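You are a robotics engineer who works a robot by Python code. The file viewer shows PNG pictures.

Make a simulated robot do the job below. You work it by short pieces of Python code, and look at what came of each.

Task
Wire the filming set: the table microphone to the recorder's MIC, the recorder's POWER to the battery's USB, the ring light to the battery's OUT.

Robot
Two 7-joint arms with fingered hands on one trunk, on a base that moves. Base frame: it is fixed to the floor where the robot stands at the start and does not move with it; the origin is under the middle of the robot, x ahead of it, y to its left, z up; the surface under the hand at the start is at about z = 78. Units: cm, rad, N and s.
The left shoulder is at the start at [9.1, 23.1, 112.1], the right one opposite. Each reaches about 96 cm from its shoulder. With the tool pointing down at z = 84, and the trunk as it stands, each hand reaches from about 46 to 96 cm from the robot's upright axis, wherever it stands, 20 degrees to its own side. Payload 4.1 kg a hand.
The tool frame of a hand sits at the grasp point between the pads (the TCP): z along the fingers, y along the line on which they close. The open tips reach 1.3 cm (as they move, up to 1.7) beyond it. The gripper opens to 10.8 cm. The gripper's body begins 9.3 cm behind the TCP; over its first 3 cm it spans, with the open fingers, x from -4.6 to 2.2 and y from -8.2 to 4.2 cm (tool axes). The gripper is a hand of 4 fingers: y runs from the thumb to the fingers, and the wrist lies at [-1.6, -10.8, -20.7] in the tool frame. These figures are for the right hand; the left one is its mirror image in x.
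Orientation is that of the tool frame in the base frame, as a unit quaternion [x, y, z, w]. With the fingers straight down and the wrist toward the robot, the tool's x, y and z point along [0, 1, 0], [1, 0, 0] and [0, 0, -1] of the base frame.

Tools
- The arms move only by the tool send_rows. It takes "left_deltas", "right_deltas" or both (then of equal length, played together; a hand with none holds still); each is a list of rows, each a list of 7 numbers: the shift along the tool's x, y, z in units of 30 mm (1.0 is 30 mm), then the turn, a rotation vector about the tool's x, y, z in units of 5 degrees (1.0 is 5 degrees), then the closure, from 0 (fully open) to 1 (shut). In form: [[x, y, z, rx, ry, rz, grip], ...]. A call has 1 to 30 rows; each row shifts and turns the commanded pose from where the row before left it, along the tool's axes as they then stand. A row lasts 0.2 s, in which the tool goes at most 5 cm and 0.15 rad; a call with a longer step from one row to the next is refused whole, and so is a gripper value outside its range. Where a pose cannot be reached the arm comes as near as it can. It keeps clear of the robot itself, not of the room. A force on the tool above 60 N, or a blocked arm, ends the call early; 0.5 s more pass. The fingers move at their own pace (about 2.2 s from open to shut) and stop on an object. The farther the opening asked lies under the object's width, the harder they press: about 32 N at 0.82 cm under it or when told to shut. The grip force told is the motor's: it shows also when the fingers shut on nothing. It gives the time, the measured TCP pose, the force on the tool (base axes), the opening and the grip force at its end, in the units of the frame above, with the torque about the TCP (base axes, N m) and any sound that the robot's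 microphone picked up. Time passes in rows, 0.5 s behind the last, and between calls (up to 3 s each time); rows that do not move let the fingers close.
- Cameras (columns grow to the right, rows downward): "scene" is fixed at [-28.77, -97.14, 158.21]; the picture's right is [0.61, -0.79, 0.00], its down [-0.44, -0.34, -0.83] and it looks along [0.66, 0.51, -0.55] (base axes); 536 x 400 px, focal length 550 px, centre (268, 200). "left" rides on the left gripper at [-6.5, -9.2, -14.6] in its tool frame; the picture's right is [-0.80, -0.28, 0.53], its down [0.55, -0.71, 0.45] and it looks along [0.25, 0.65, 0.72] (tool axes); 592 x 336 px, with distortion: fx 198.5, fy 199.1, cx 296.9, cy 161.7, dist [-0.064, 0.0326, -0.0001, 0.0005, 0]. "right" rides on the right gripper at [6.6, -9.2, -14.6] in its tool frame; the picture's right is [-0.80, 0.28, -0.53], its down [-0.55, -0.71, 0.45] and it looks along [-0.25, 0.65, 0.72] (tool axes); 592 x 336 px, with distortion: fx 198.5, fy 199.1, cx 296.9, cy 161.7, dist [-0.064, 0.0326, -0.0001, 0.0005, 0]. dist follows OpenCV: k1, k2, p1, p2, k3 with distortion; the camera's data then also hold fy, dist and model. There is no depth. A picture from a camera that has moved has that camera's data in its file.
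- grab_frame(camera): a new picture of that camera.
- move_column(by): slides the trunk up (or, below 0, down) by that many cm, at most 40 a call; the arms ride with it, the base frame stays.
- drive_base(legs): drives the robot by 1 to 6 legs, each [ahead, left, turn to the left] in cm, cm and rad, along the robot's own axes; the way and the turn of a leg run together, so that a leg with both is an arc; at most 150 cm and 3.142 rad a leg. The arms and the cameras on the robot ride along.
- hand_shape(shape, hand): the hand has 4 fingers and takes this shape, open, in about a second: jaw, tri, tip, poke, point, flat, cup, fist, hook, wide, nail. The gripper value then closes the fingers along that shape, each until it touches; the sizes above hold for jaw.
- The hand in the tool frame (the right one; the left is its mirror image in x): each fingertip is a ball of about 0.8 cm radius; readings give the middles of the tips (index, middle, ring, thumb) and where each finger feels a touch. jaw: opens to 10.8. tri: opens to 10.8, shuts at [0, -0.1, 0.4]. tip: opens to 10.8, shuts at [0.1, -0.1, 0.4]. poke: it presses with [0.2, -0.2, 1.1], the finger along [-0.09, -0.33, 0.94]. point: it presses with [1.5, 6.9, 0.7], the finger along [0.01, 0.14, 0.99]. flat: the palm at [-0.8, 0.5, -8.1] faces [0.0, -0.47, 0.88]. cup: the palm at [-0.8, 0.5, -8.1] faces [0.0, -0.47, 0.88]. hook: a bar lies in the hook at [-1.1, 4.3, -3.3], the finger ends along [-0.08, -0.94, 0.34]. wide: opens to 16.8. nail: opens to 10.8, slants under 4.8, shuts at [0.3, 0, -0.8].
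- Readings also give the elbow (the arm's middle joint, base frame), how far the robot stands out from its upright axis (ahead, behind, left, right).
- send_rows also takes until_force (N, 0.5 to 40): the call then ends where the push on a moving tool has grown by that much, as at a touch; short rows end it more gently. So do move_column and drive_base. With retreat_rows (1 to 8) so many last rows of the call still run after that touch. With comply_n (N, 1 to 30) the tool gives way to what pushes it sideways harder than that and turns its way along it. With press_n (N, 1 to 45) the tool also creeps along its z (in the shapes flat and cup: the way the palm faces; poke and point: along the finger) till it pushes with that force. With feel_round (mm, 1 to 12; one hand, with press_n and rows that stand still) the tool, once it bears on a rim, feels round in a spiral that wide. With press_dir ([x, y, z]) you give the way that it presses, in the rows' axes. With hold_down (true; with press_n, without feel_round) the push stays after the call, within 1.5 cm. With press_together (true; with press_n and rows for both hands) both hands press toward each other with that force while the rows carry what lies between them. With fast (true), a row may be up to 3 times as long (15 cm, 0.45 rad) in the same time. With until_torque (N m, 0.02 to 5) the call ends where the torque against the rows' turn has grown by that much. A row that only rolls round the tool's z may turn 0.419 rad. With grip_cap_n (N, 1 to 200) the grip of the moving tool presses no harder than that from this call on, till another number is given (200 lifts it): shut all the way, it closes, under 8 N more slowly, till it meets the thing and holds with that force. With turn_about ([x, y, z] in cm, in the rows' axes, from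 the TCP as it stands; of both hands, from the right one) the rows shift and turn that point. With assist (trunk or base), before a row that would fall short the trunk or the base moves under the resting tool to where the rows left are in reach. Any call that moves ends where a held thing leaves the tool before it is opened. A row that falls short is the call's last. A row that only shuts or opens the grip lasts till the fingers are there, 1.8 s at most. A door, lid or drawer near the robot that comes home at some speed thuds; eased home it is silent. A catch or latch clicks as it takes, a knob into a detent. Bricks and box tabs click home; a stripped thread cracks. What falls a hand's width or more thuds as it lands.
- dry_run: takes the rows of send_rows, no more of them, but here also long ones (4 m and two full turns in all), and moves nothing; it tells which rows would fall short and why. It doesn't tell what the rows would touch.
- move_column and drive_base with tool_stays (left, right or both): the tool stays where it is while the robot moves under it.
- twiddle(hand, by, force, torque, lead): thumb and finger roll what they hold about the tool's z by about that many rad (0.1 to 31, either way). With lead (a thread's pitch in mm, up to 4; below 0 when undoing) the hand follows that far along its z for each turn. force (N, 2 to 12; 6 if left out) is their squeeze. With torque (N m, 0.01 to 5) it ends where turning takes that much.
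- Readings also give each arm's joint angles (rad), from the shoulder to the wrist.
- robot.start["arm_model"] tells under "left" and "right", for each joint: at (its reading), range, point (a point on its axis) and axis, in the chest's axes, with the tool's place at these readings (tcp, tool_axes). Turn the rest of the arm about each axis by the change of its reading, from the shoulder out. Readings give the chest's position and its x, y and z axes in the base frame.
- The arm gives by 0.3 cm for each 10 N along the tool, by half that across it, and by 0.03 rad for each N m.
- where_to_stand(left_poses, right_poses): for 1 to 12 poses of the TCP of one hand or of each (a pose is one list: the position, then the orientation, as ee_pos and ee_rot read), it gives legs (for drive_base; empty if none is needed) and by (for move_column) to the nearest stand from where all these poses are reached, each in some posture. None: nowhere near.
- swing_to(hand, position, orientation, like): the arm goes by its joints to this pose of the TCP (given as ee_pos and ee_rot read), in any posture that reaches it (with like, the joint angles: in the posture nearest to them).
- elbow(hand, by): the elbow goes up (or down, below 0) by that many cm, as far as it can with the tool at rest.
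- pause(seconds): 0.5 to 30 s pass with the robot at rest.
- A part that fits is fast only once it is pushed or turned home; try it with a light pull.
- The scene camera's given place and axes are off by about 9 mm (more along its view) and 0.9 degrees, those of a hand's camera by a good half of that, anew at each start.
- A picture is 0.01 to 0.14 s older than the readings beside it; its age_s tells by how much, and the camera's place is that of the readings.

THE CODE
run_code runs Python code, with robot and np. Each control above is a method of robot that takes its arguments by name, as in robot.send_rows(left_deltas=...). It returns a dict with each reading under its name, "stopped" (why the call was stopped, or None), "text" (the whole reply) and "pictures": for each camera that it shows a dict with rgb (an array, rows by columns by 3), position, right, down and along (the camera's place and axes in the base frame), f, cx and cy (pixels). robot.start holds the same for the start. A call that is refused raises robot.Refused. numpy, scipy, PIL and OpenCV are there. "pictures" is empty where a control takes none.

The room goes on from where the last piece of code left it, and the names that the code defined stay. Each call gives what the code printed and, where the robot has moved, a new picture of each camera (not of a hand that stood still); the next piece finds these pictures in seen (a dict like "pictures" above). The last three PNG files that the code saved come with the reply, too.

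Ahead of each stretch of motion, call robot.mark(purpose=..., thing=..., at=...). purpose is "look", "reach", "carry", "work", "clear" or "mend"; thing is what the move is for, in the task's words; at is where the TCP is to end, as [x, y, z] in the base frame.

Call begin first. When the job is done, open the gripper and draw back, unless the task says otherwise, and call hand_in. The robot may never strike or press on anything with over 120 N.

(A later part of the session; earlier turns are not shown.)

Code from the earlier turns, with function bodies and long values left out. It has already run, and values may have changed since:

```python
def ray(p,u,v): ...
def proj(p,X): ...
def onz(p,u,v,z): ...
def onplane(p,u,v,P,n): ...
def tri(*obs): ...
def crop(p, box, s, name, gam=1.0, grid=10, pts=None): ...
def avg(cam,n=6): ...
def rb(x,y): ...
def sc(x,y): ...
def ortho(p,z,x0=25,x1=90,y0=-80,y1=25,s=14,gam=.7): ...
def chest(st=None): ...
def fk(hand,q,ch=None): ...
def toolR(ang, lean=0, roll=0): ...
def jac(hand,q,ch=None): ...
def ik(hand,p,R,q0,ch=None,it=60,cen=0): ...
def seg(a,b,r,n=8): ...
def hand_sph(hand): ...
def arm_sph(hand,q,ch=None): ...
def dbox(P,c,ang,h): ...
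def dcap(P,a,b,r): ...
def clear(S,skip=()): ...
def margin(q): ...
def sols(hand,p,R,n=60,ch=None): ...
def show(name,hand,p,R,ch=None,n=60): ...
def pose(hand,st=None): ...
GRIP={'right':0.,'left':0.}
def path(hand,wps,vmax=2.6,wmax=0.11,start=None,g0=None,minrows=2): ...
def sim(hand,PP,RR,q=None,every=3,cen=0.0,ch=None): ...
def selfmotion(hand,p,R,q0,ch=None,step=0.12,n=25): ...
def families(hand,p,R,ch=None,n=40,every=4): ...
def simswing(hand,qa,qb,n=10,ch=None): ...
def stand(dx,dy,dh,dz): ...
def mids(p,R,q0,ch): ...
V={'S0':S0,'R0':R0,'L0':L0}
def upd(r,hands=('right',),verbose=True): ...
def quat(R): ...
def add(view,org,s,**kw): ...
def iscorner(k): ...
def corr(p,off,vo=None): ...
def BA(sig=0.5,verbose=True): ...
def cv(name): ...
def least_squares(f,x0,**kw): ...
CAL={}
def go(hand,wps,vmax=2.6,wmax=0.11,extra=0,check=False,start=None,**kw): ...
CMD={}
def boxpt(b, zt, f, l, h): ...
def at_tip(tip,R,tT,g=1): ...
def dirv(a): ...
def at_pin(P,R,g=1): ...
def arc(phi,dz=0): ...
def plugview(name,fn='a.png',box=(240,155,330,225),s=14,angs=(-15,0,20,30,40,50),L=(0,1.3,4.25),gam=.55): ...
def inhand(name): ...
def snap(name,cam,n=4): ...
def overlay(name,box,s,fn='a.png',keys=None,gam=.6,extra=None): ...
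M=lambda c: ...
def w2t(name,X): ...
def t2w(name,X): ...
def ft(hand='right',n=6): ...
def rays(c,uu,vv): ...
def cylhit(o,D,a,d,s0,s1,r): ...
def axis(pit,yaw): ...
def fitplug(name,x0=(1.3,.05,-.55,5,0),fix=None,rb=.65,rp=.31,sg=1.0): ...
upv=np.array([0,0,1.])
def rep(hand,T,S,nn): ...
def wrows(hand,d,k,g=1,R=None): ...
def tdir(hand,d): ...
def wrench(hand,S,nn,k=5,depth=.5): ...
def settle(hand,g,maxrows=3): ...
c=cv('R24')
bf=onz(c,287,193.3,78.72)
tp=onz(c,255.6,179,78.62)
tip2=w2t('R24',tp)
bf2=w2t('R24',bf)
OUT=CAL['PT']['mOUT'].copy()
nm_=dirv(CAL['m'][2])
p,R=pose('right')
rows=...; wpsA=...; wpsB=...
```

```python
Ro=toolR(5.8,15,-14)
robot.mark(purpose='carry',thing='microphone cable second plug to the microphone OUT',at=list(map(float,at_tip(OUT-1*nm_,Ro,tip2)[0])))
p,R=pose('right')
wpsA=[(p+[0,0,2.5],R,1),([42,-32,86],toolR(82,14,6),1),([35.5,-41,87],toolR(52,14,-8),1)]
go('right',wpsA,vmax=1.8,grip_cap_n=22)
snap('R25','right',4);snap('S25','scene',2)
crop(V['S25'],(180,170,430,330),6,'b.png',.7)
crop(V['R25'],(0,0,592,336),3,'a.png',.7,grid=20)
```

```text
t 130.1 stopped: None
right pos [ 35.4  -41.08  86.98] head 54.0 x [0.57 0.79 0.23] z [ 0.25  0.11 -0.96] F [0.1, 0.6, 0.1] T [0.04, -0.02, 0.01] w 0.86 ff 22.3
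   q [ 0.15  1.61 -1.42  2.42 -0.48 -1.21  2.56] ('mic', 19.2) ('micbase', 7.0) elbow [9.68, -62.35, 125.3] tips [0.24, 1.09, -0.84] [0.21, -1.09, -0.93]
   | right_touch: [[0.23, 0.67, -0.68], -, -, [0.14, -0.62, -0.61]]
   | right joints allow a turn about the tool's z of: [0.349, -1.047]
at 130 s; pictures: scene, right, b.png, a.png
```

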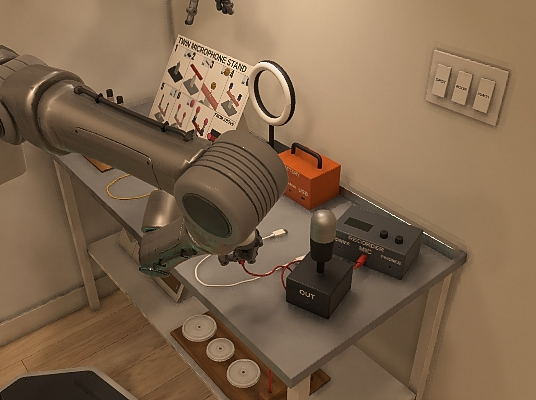

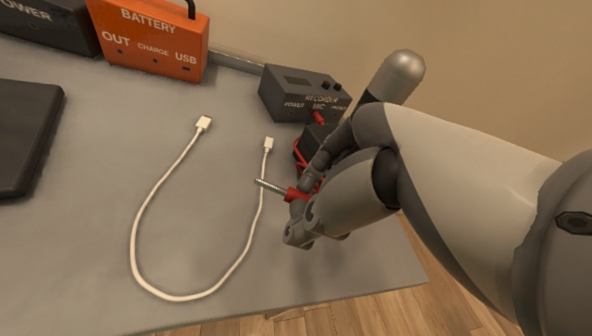

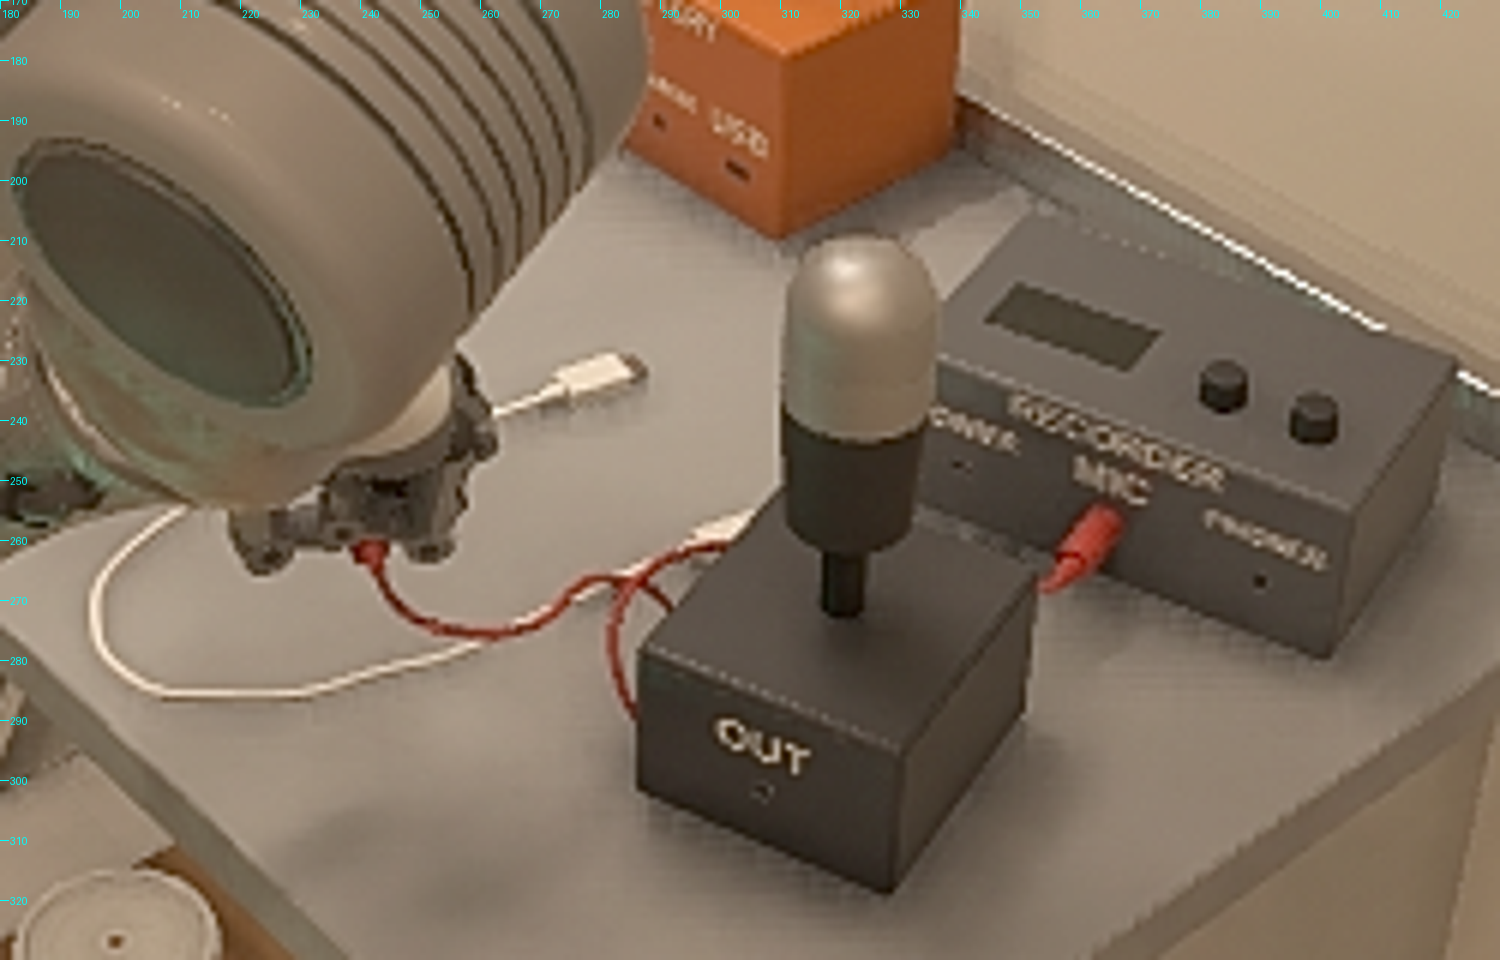

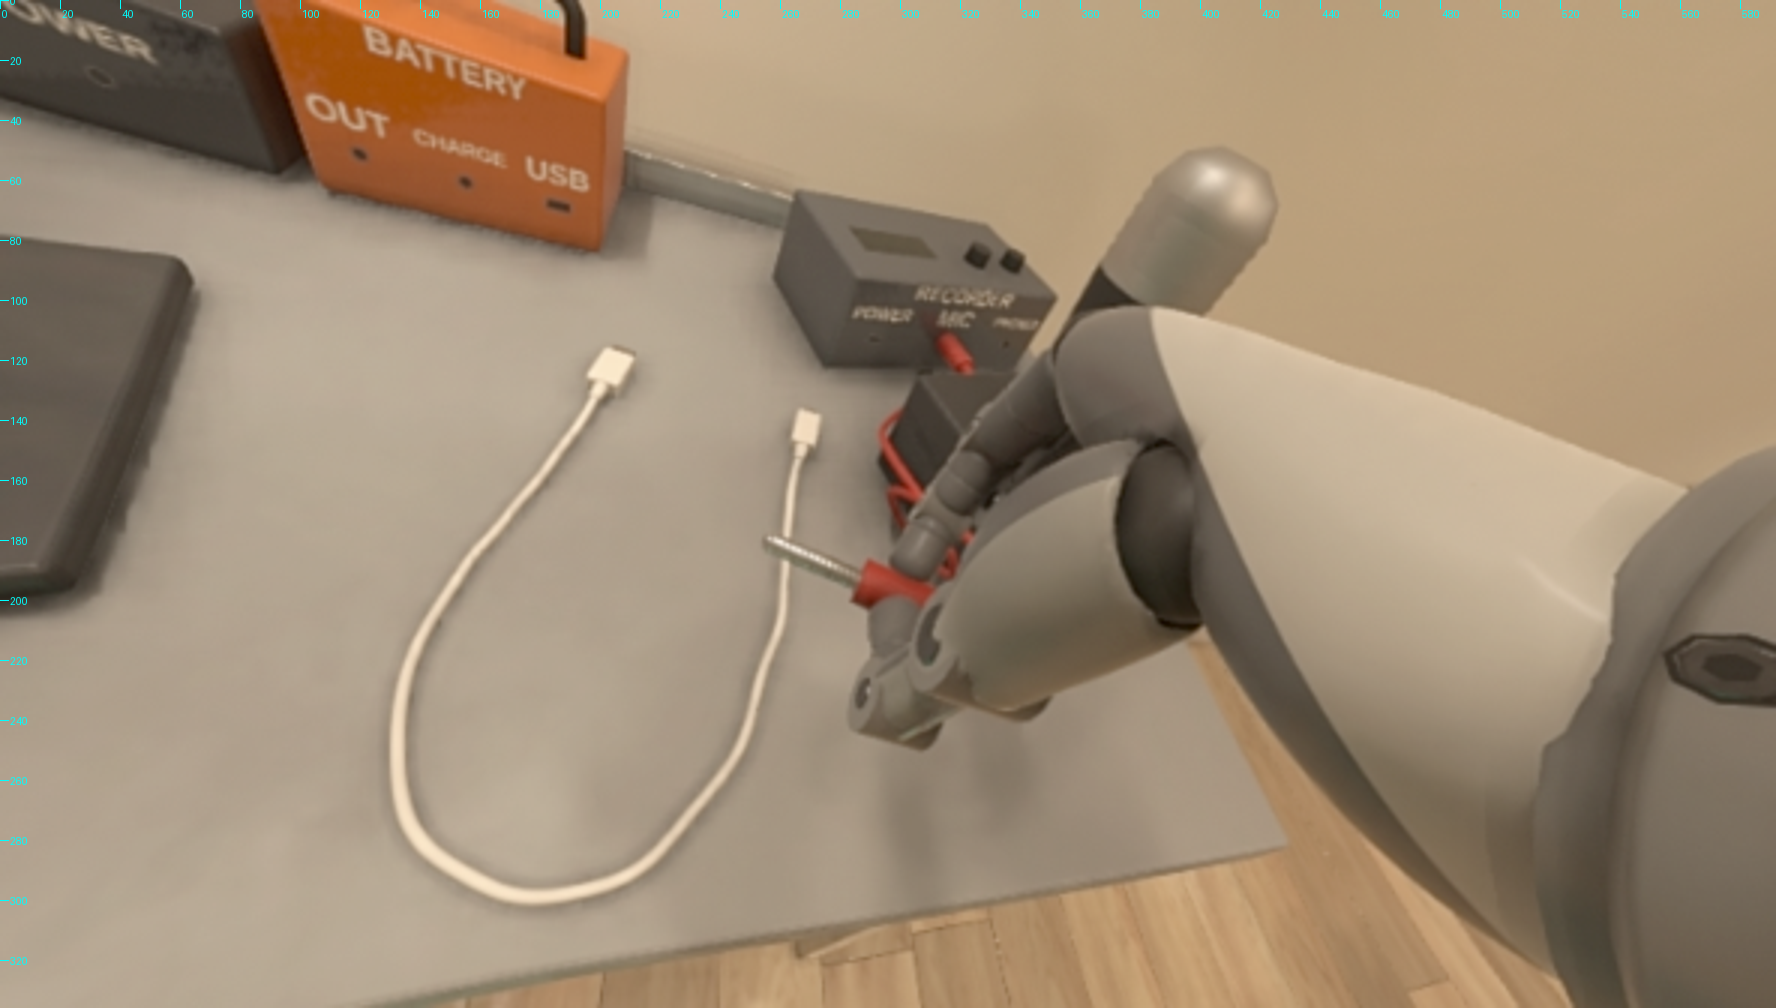

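```python
crop(V['R25'],(170,50,360,165),8,'c.png',.5)
wpsB=[([32.3,-50,85.5],toolR(24,14,-14),1),at_tip(OUT-2.6*nm_+[0,0,1.2],toolR(8,15,-14),tip2),at_tip(OUT-1.0*nm_,Ro,tip2)]
rows,PP,RR=path('right',wpsB,1.6,.1); d=robot.dry_run(right_deltas=rows)['text']; print(d)
if d.startswith('every'):
    go('right',wpsB,vmax=1.6,wmax=.1,until_force=3,extra=4)
    snap('R26','right',6);snap('S26','scene',2)
    crop(V['S26'],(180,170,430,350),6,'b.png',.7)
    overlay('R26',(100,40,400,300),5,'a.png')
```

```text
every row is in reach
right fingertips at the last pose, as now bent (base frame): [[33.9, -56.7, 81.4], [31.0, -54.5, 85.9], [29.1, -54.5, 86.2], [33.5, -54.6, 80.9]]
t 139.2 stopped: None
right pos [ 33.66 -55.82  80.46] head 9.5 x [0.95 0.16 0.26] z [ 0.29 -0.21 -0.94] F [-0.4, 0.6, -0.3] T [-0.02, -0.01, -0.02] w 0.74 ff 9.5
   q [-0.02  1.41 -1.17  2.17 -0.1  -1.59  2.9 ] ('table', 11.5) ('micbase', 4.6) elbow [7.95, -61.05, 117.95] tips [0.35, 1.21, -0.74] [0.19, -1.19, -0.91]
   | left_mean force: [0.01, 0.15, 0.19]
   | right_mean force: [0.0, 0.11, 0.14]
   | right_touch: [[0.23, 0.68, -0.59], -, -, [0.1, -0.56, -0.58]]
   | right joints allow a turn about the tool's z of: [0.873, -2.094]
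at 139 s; pictures: scene, right, c.png, b.png, a.png
```

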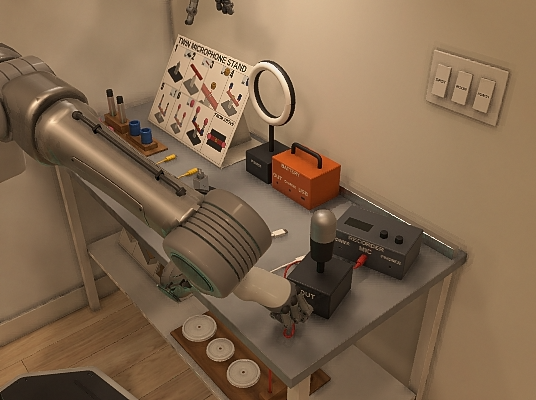

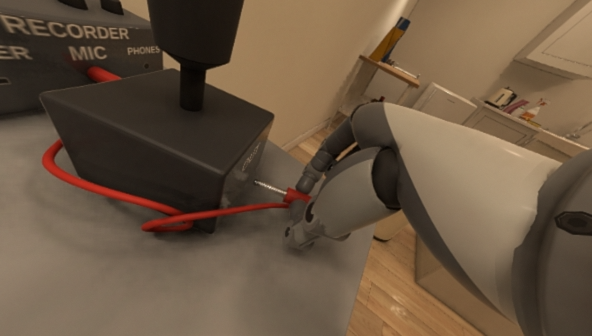

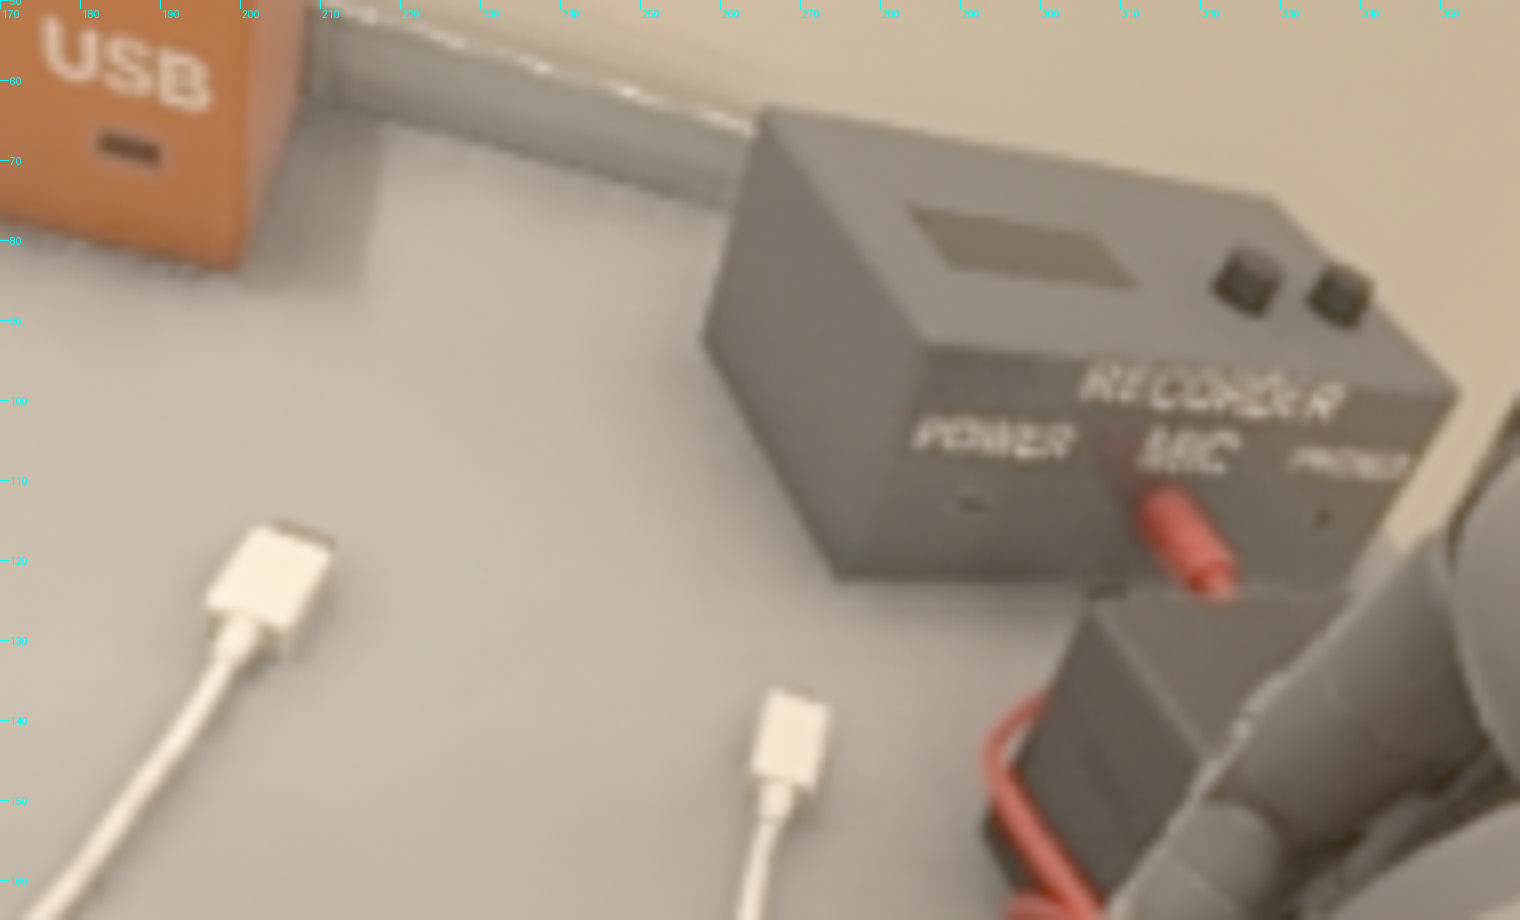

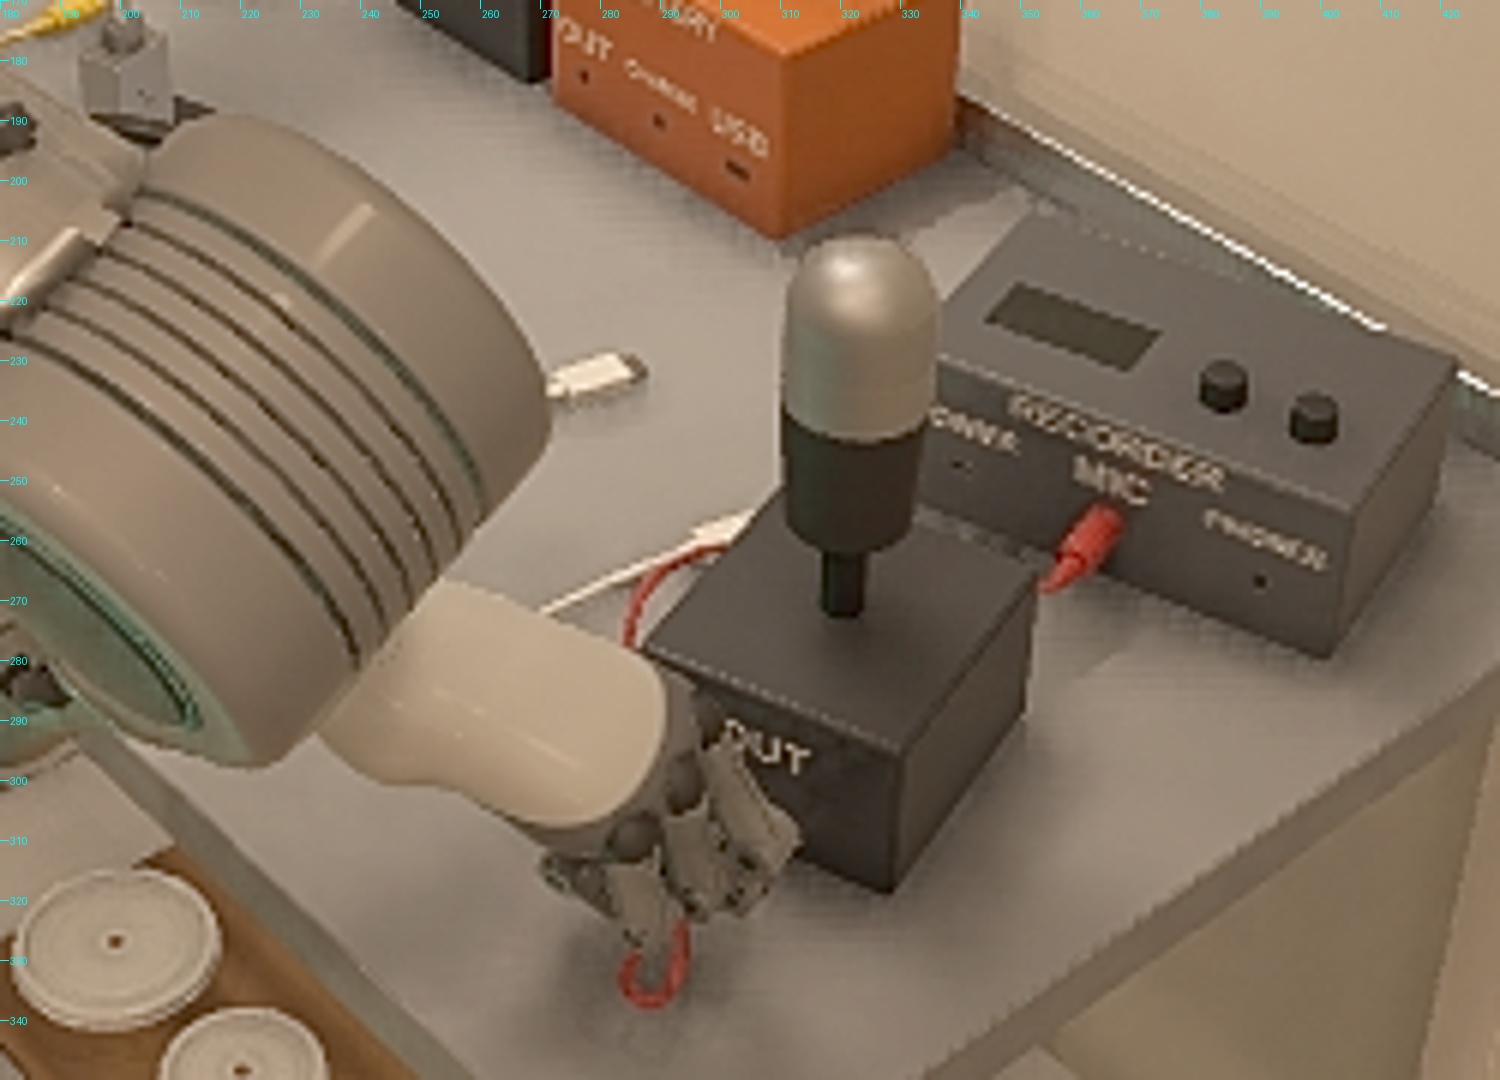

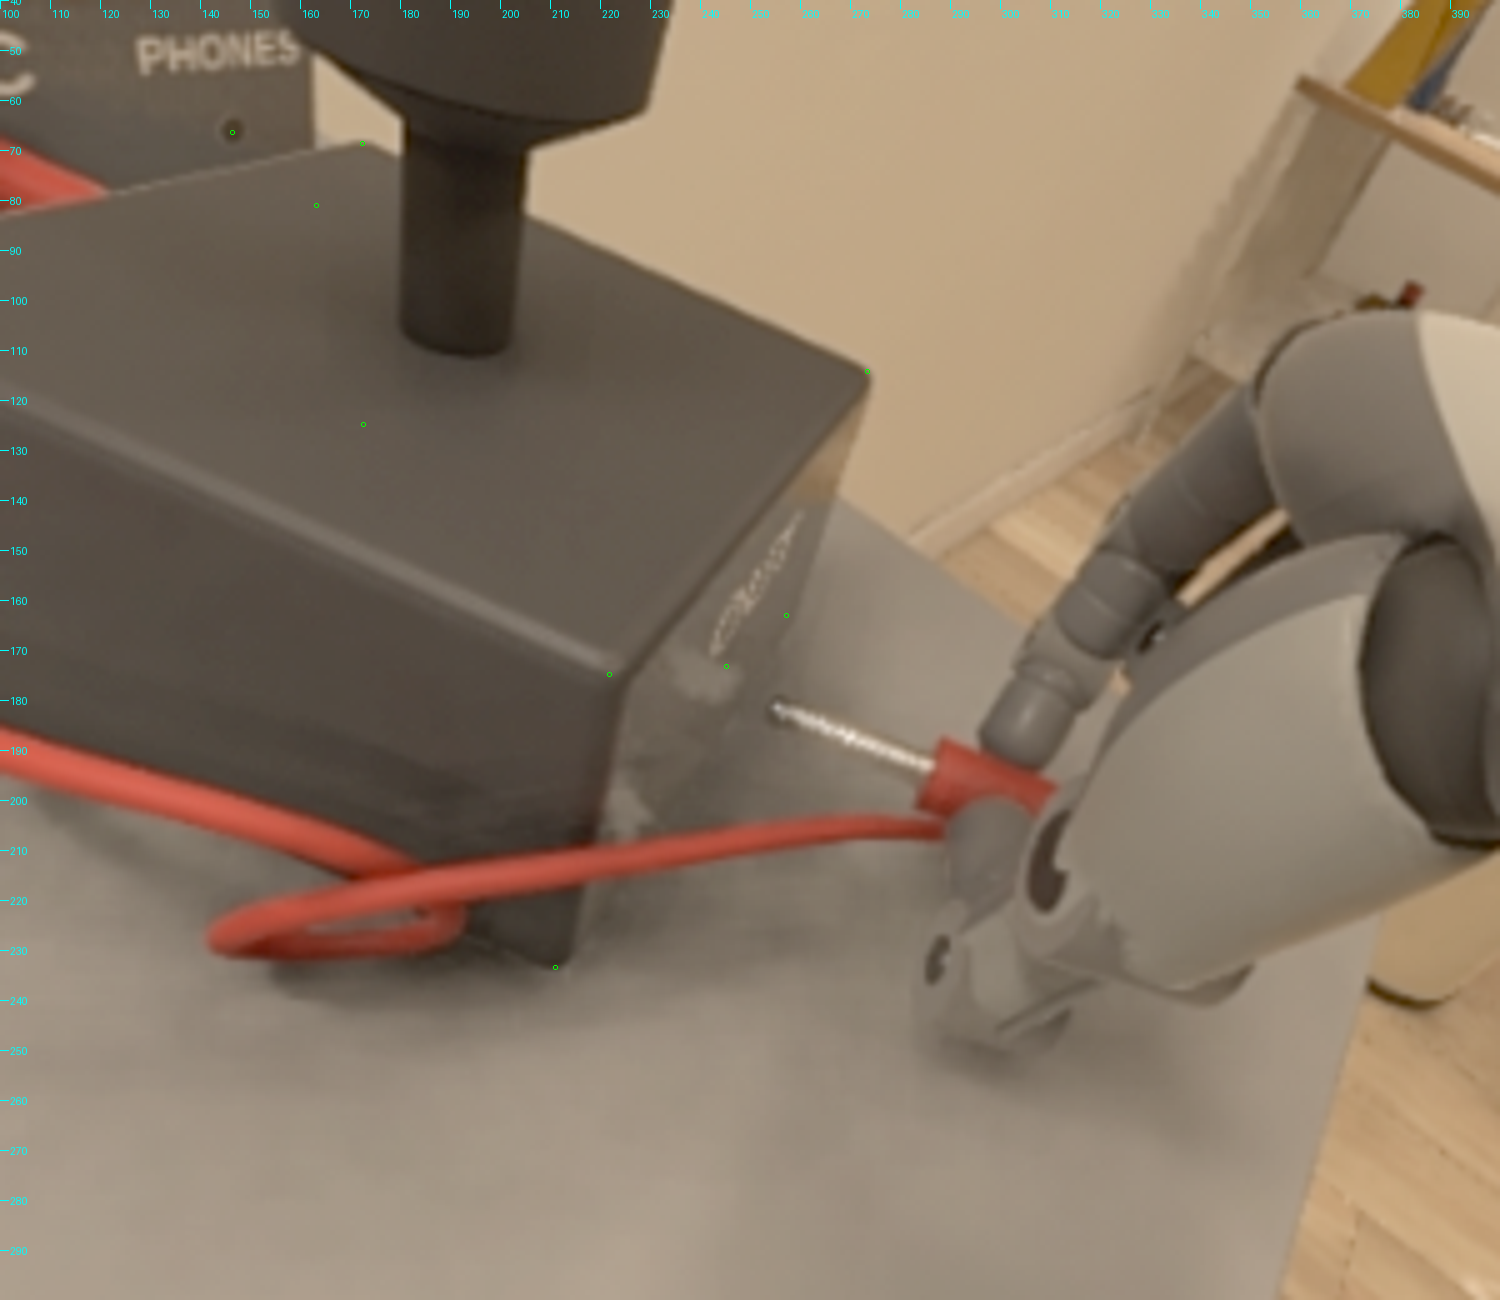

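```python
add('R25',(170,50),8,bUSB=(129,149),bFBR=(238,272),rBTL=(763,106),rBBL=(701,340),rFBL=(836,583),rFTL=(925,344),rFTR=(1463,392),rBTR=(1273,197),rPOW=(970,504),rPHO=(1323,517),dsp4=(903,204),dsp1=(950,268),dsp2=(1143,289),dsp3=(1097,234),mBTL=(1091,596))
add('R26',(100,40),5,mFTL=(614,675),mFBL=(562,971),mFTR=(873,376),mBTR=(364,139),rPHO=(232,130))
BA(verbose=False); print(CAL['m'],CAL['PT']['mOUT'],CAL['PT']['rPOW'],CAL['vR26'],'TCP cam',t2w('R26',[0,0,0]),CMD['right'][0])
OUT=CAL['PT']['mOUT'].copy(); OUT[2]=81.02; nm_=dirv(CAL['m'][2]); lm=np.array([nm_[1],-nm_[0],0])
crop(V['R26'],(225,150,315,215),16,'a.png',.5)
for nm in ('R24','R25','R26'): fitplug(nm,x0=(1.4,.05,-.6,15,0))
ci=inhand('R26')
for zt_ in (.5,.7,.9):
    T=onz(ci,254.3,181,zt_); W=t2w('R26',T); d=W-OUT; print(T,W,'fwd %.2f right %.2f up %.2f'%(d@nm_,d@lm,d[2]))
```

```text
[ 39.03 -55.35   5.76   9.67  10.66   6.43] [ 38.91 -55.38  80.95] [ 57.73 -51.72  80.93] [ 0.05 -0.02 -0.03  0.    0.    0.  ] TCP cam [ 33.59 -55.73  80.36] [ 33.62 -55.94  80.36]
R24 [ 1.52  0.11 -0.78 12.71 -4.8 ] cost 392.9 tip [ 4.35 -0.26  0.18]
R25 [ 1.53  0.11 -0.77 18.07 -1.62] cost 359.2 tip [ 4.26 -0.01  0.59]
R26 [ 1.52  0.09 -0.64 15.12 -6.3 ] cost 5070.4 tip [ 4.29 -0.39  0.49]
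[ 4.4 -0.1  0.5] [ 37.92 -55.02  80.99] fwd -0.96 right -0.46 up -0.03
[4.37 0.02 0.7 ] [ 37.96 -55.18  80.83] fwd -0.93 right -0.30 up -0.19
[4.34 0.14 0.9 ] [ 38.   -55.34  80.66] fwd -0.90 right -0.13 up -0.36
at 139 s; pictures: a.png
```

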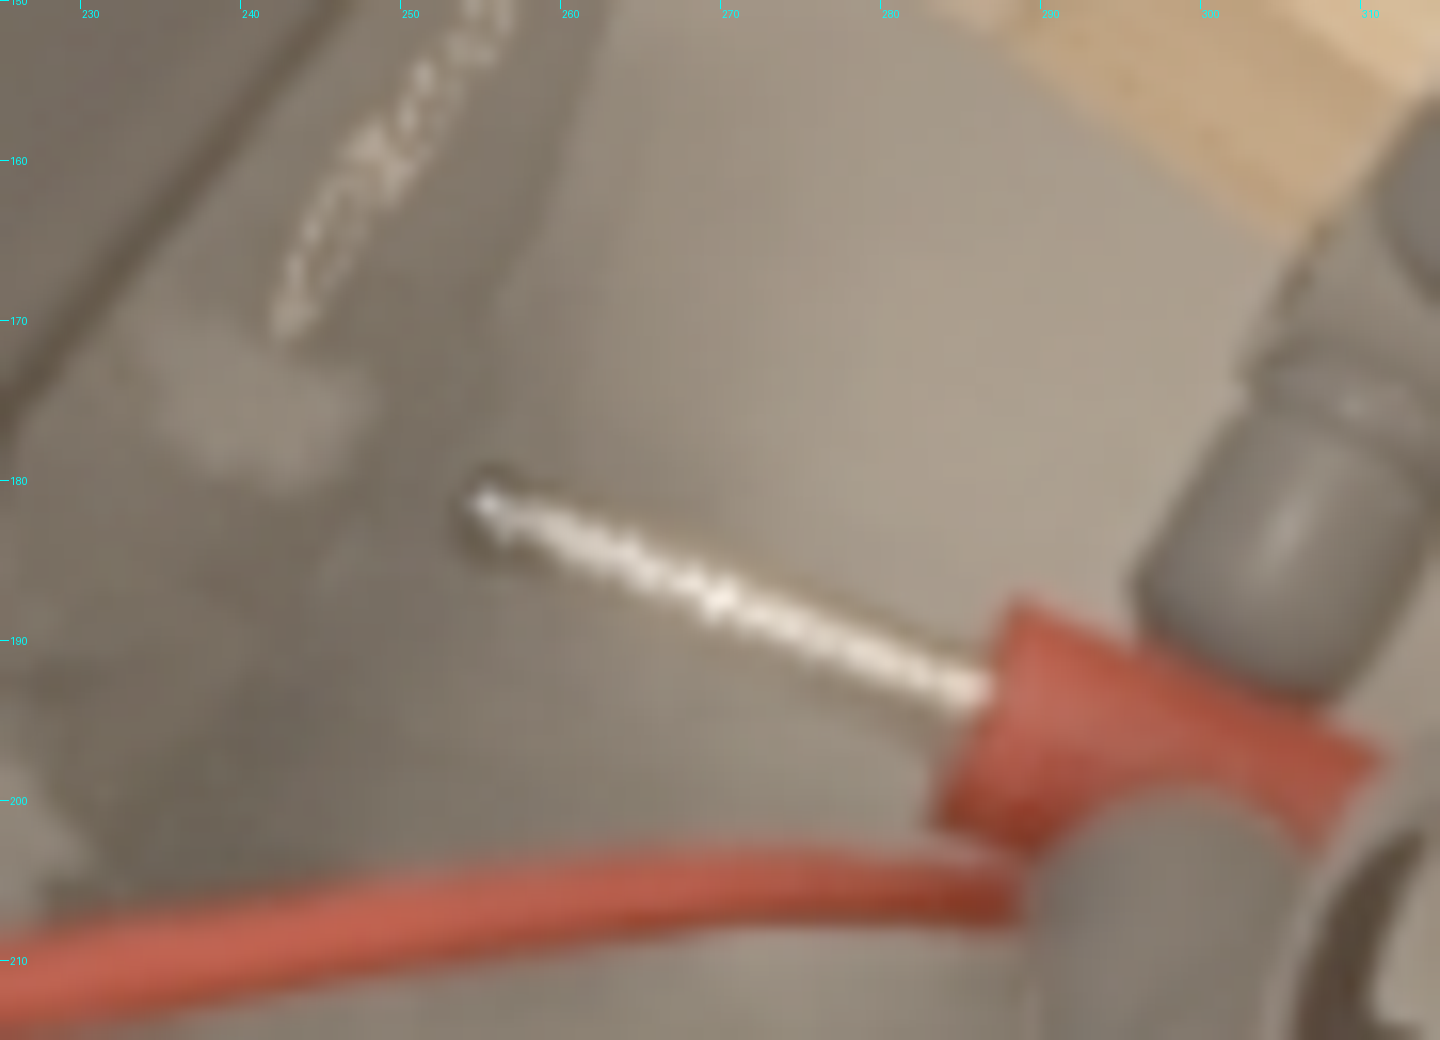

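```python
robot.mark(purpose='work',thing='microphone cable second plug into the microphone OUT',at=list(map(float,at_tip(OUT+2.85*nm_,Ro,tip2)[0])))
tip2=onz(ci,253.8,181.3,.72); W=t2w('R26',tip2); tgtT=OUT-.15*nm_-.06*lm+.08*upv; dlt=tgtT-W; print(dlt)
r=upd(robot.send_rows(right_deltas=wrows('right',dlt,4),grip_cap_n=22),verbose=False)
r=upd(robot.send_rows(right_deltas=wrows('right',[0,0,0],9),press_n=2.5,press_dir=tdir('right',nm_))); rep('right',tip2,OUT,nm_)
snap('R27','right',5); overlay('R27',(200,90,330,245),8,'a.png')
```

```text
[ 0.78 -0.19  0.3 ]
t 142.6 stopped: None
right pos [ 35.05 -55.95  80.77] head 9.5 x [0.95 0.16 0.26] z [ 0.29 -0.21 -0.94] F [0.4, 0.2, 0.1] T [0.0, 0.04, 0.0] w 0.65 ff 10.4
   q [-0.09  1.36 -1.02  2.15 -0.09 -1.59  2.8 ] ('micbase', 10.9) ('micbase', 3.3) elbow [6.39, -60.73, 116.19] tips [0.33, 1.16, -0.7] [0.19, -1.19, -0.91]
   | left_mean force: [0.01, 0.12, 0.27]
   | right_mean force: [-0.2, 0.14, -0.05]
   | right_touch: [[0.17, 0.71, -0.58], -, -, [0.15, -0.58, -0.57]]
   | right joints allow a turn about the tool's z of: [0.873, -2.094]
   tip: fwd 0.53 right 0.05 up 0.20
at 143 s; pictures: scene, right, a.png
```

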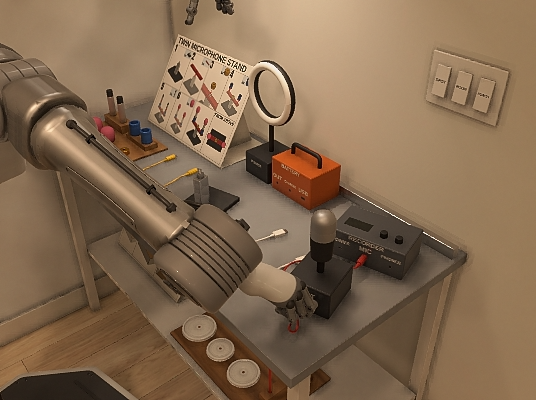

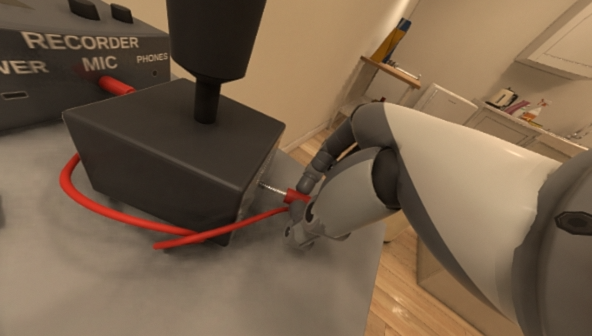

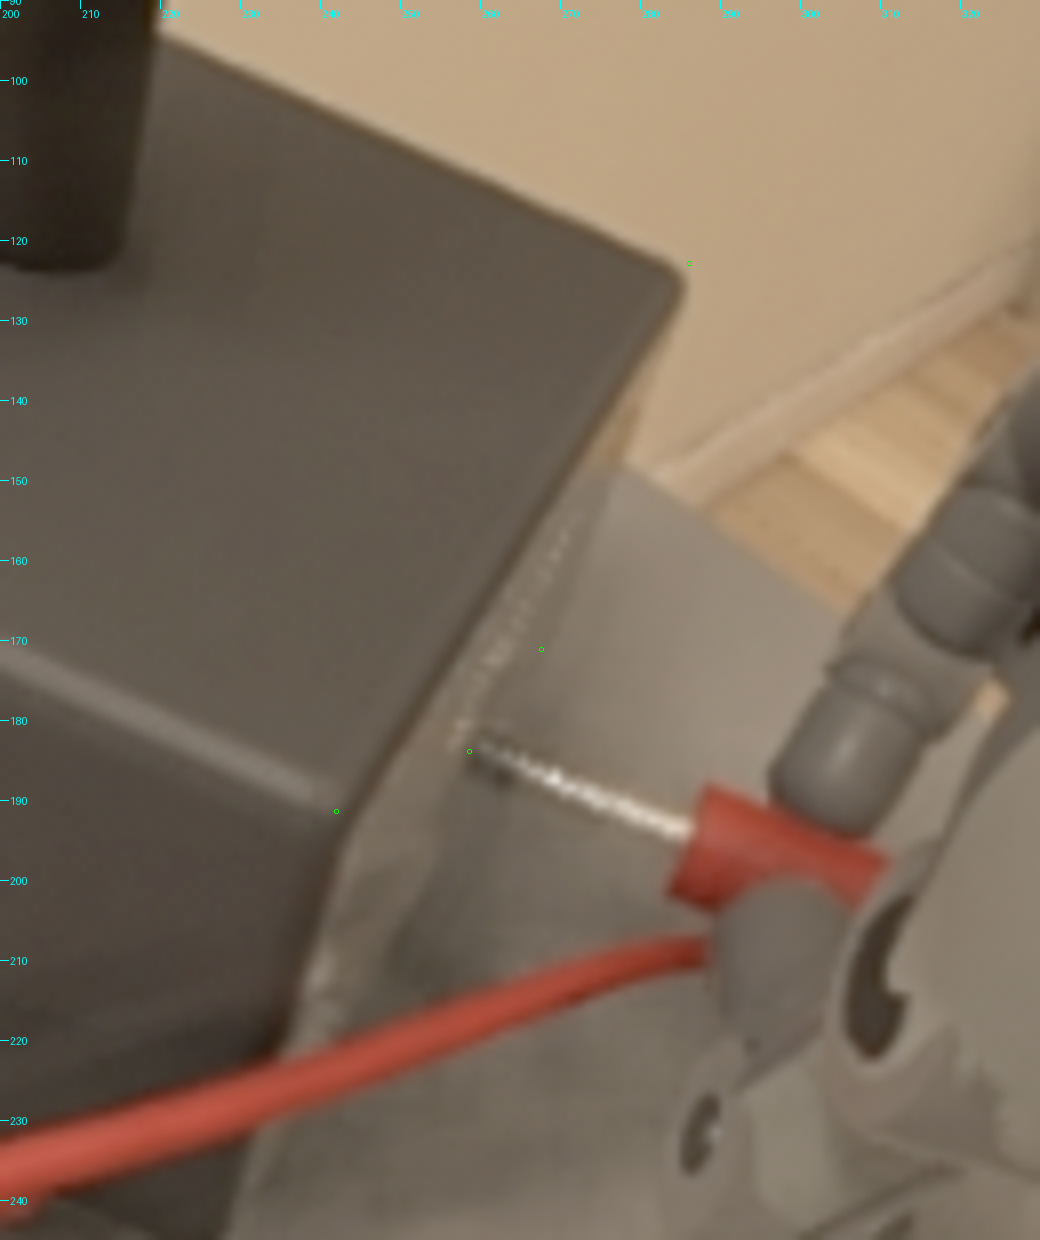

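```python
pin2=np.array([.15,.07,-.56]); rep('right',pin2,OUT,nm_)
p,R=pose('right'); d=p+R@pin2-OUT; corrv=-(d@lm)*lm-(d[2]-.1)*upv; print(corrv)
r=upd(robot.send_rows(right_deltas=wrows('right',corrv*.7+nm_*.6,4)+wrows('right',[0,0,0],6),press_n=6,press_dir=tdir('right',nm_))); rep('right',pin2,OUT,nm_)
```

```text
tip: fwd -3.91 right 0.11 up 0.33
[-0.01  0.11 -0.23]
t 145.1 stopped: None
right pos [ 35.78 -55.79  80.49] head 9.5 x [0.95 0.16 0.25] z [ 0.28 -0.21 -0.94] F [-5.3, -0.9, 2.0] T [0.03, -0.04, -0.04] w 0.63 ff 22.1
   q [-0.07  1.34 -1.01  2.14 -0.08 -1.59  2.78] ('micbase', 10.3) ('micbase', 2.6) elbow [6.87, -60.79, 115.52] tips [0.28, 1.16, -0.76] [0.1, -1.07, -0.88]
   | left_mean force: [0.09, 0.05, 0.18]
   | right_mean force: [-5.65, -0.67, 1.37]
   | right_touch: [[0.23, 0.71, -0.54], -, -, [0.06, -0.56, -0.59]]
   | right joints allow a turn about the tool's z of: [0.873, -2.094]
   tip: fwd -3.16 right 0.02 up 0.05
at 145 s; pictures: scene, right
```

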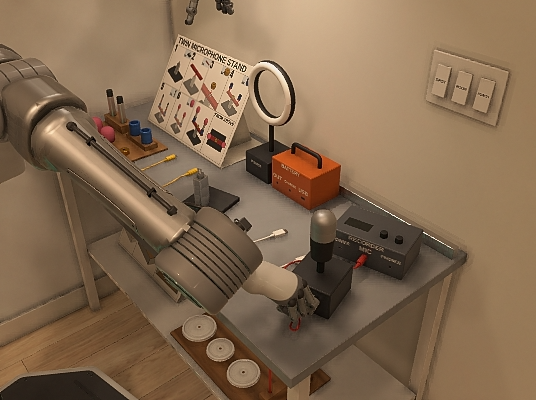

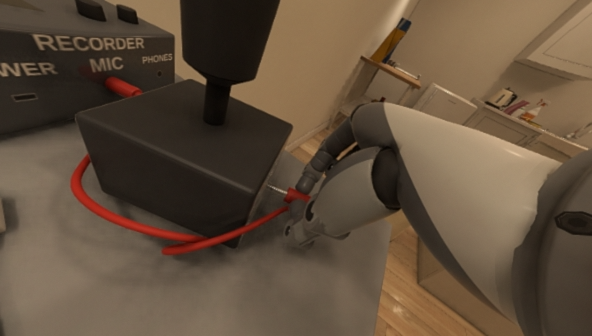

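```python
r=upd(robot.send_rows(right_deltas=wrows('right',upv*.14,3)+wrows('right',[0,0,0],9),press_n=14,press_dir=tdir('right',nm_))); rep('right',pin2,OUT,nm_)
snap('R28','right',5); overlay('R28',(60,40,360,280),5,'a.png')
snap('S28','scene',2); overlay('S28',(260,190,430,345),8,'b.png')
```

```text
t 148.0 stopped: None
right pos [ 36.76 -55.7   80.52] head 9.5 x [0.95 0.16 0.25] z [ 0.28 -0.21 -0.94] F [-11.7, -1.6, 0.2] T [-0.02, -0.05, -0.07] w 0.63 ff 22.2
   q [-0.05  1.33 -1.    2.13 -0.07 -1.6   2.76] ('micbase', 9.6) ('micbase', 1.5) elbow [7.27, -60.6, 115.22] tips [0.28, 1.16, -0.76] [0.1, -1.07, -0.88]
   | left_mean force: [0.07, 0.06, 0.03]
   | right_mean force: [-9.58, -0.15, 0.66]
   | right_touch: [[0.29, 0.71, -0.6], -, -, [0.12, -0.54, -0.54]]
   | right joints allow a turn about the tool's z of: [0.873, -2.094]
   tip: fwd -2.18 right 0.03 up 0.08
at 148 s; pictures: scene, right, a.png, b.png
```

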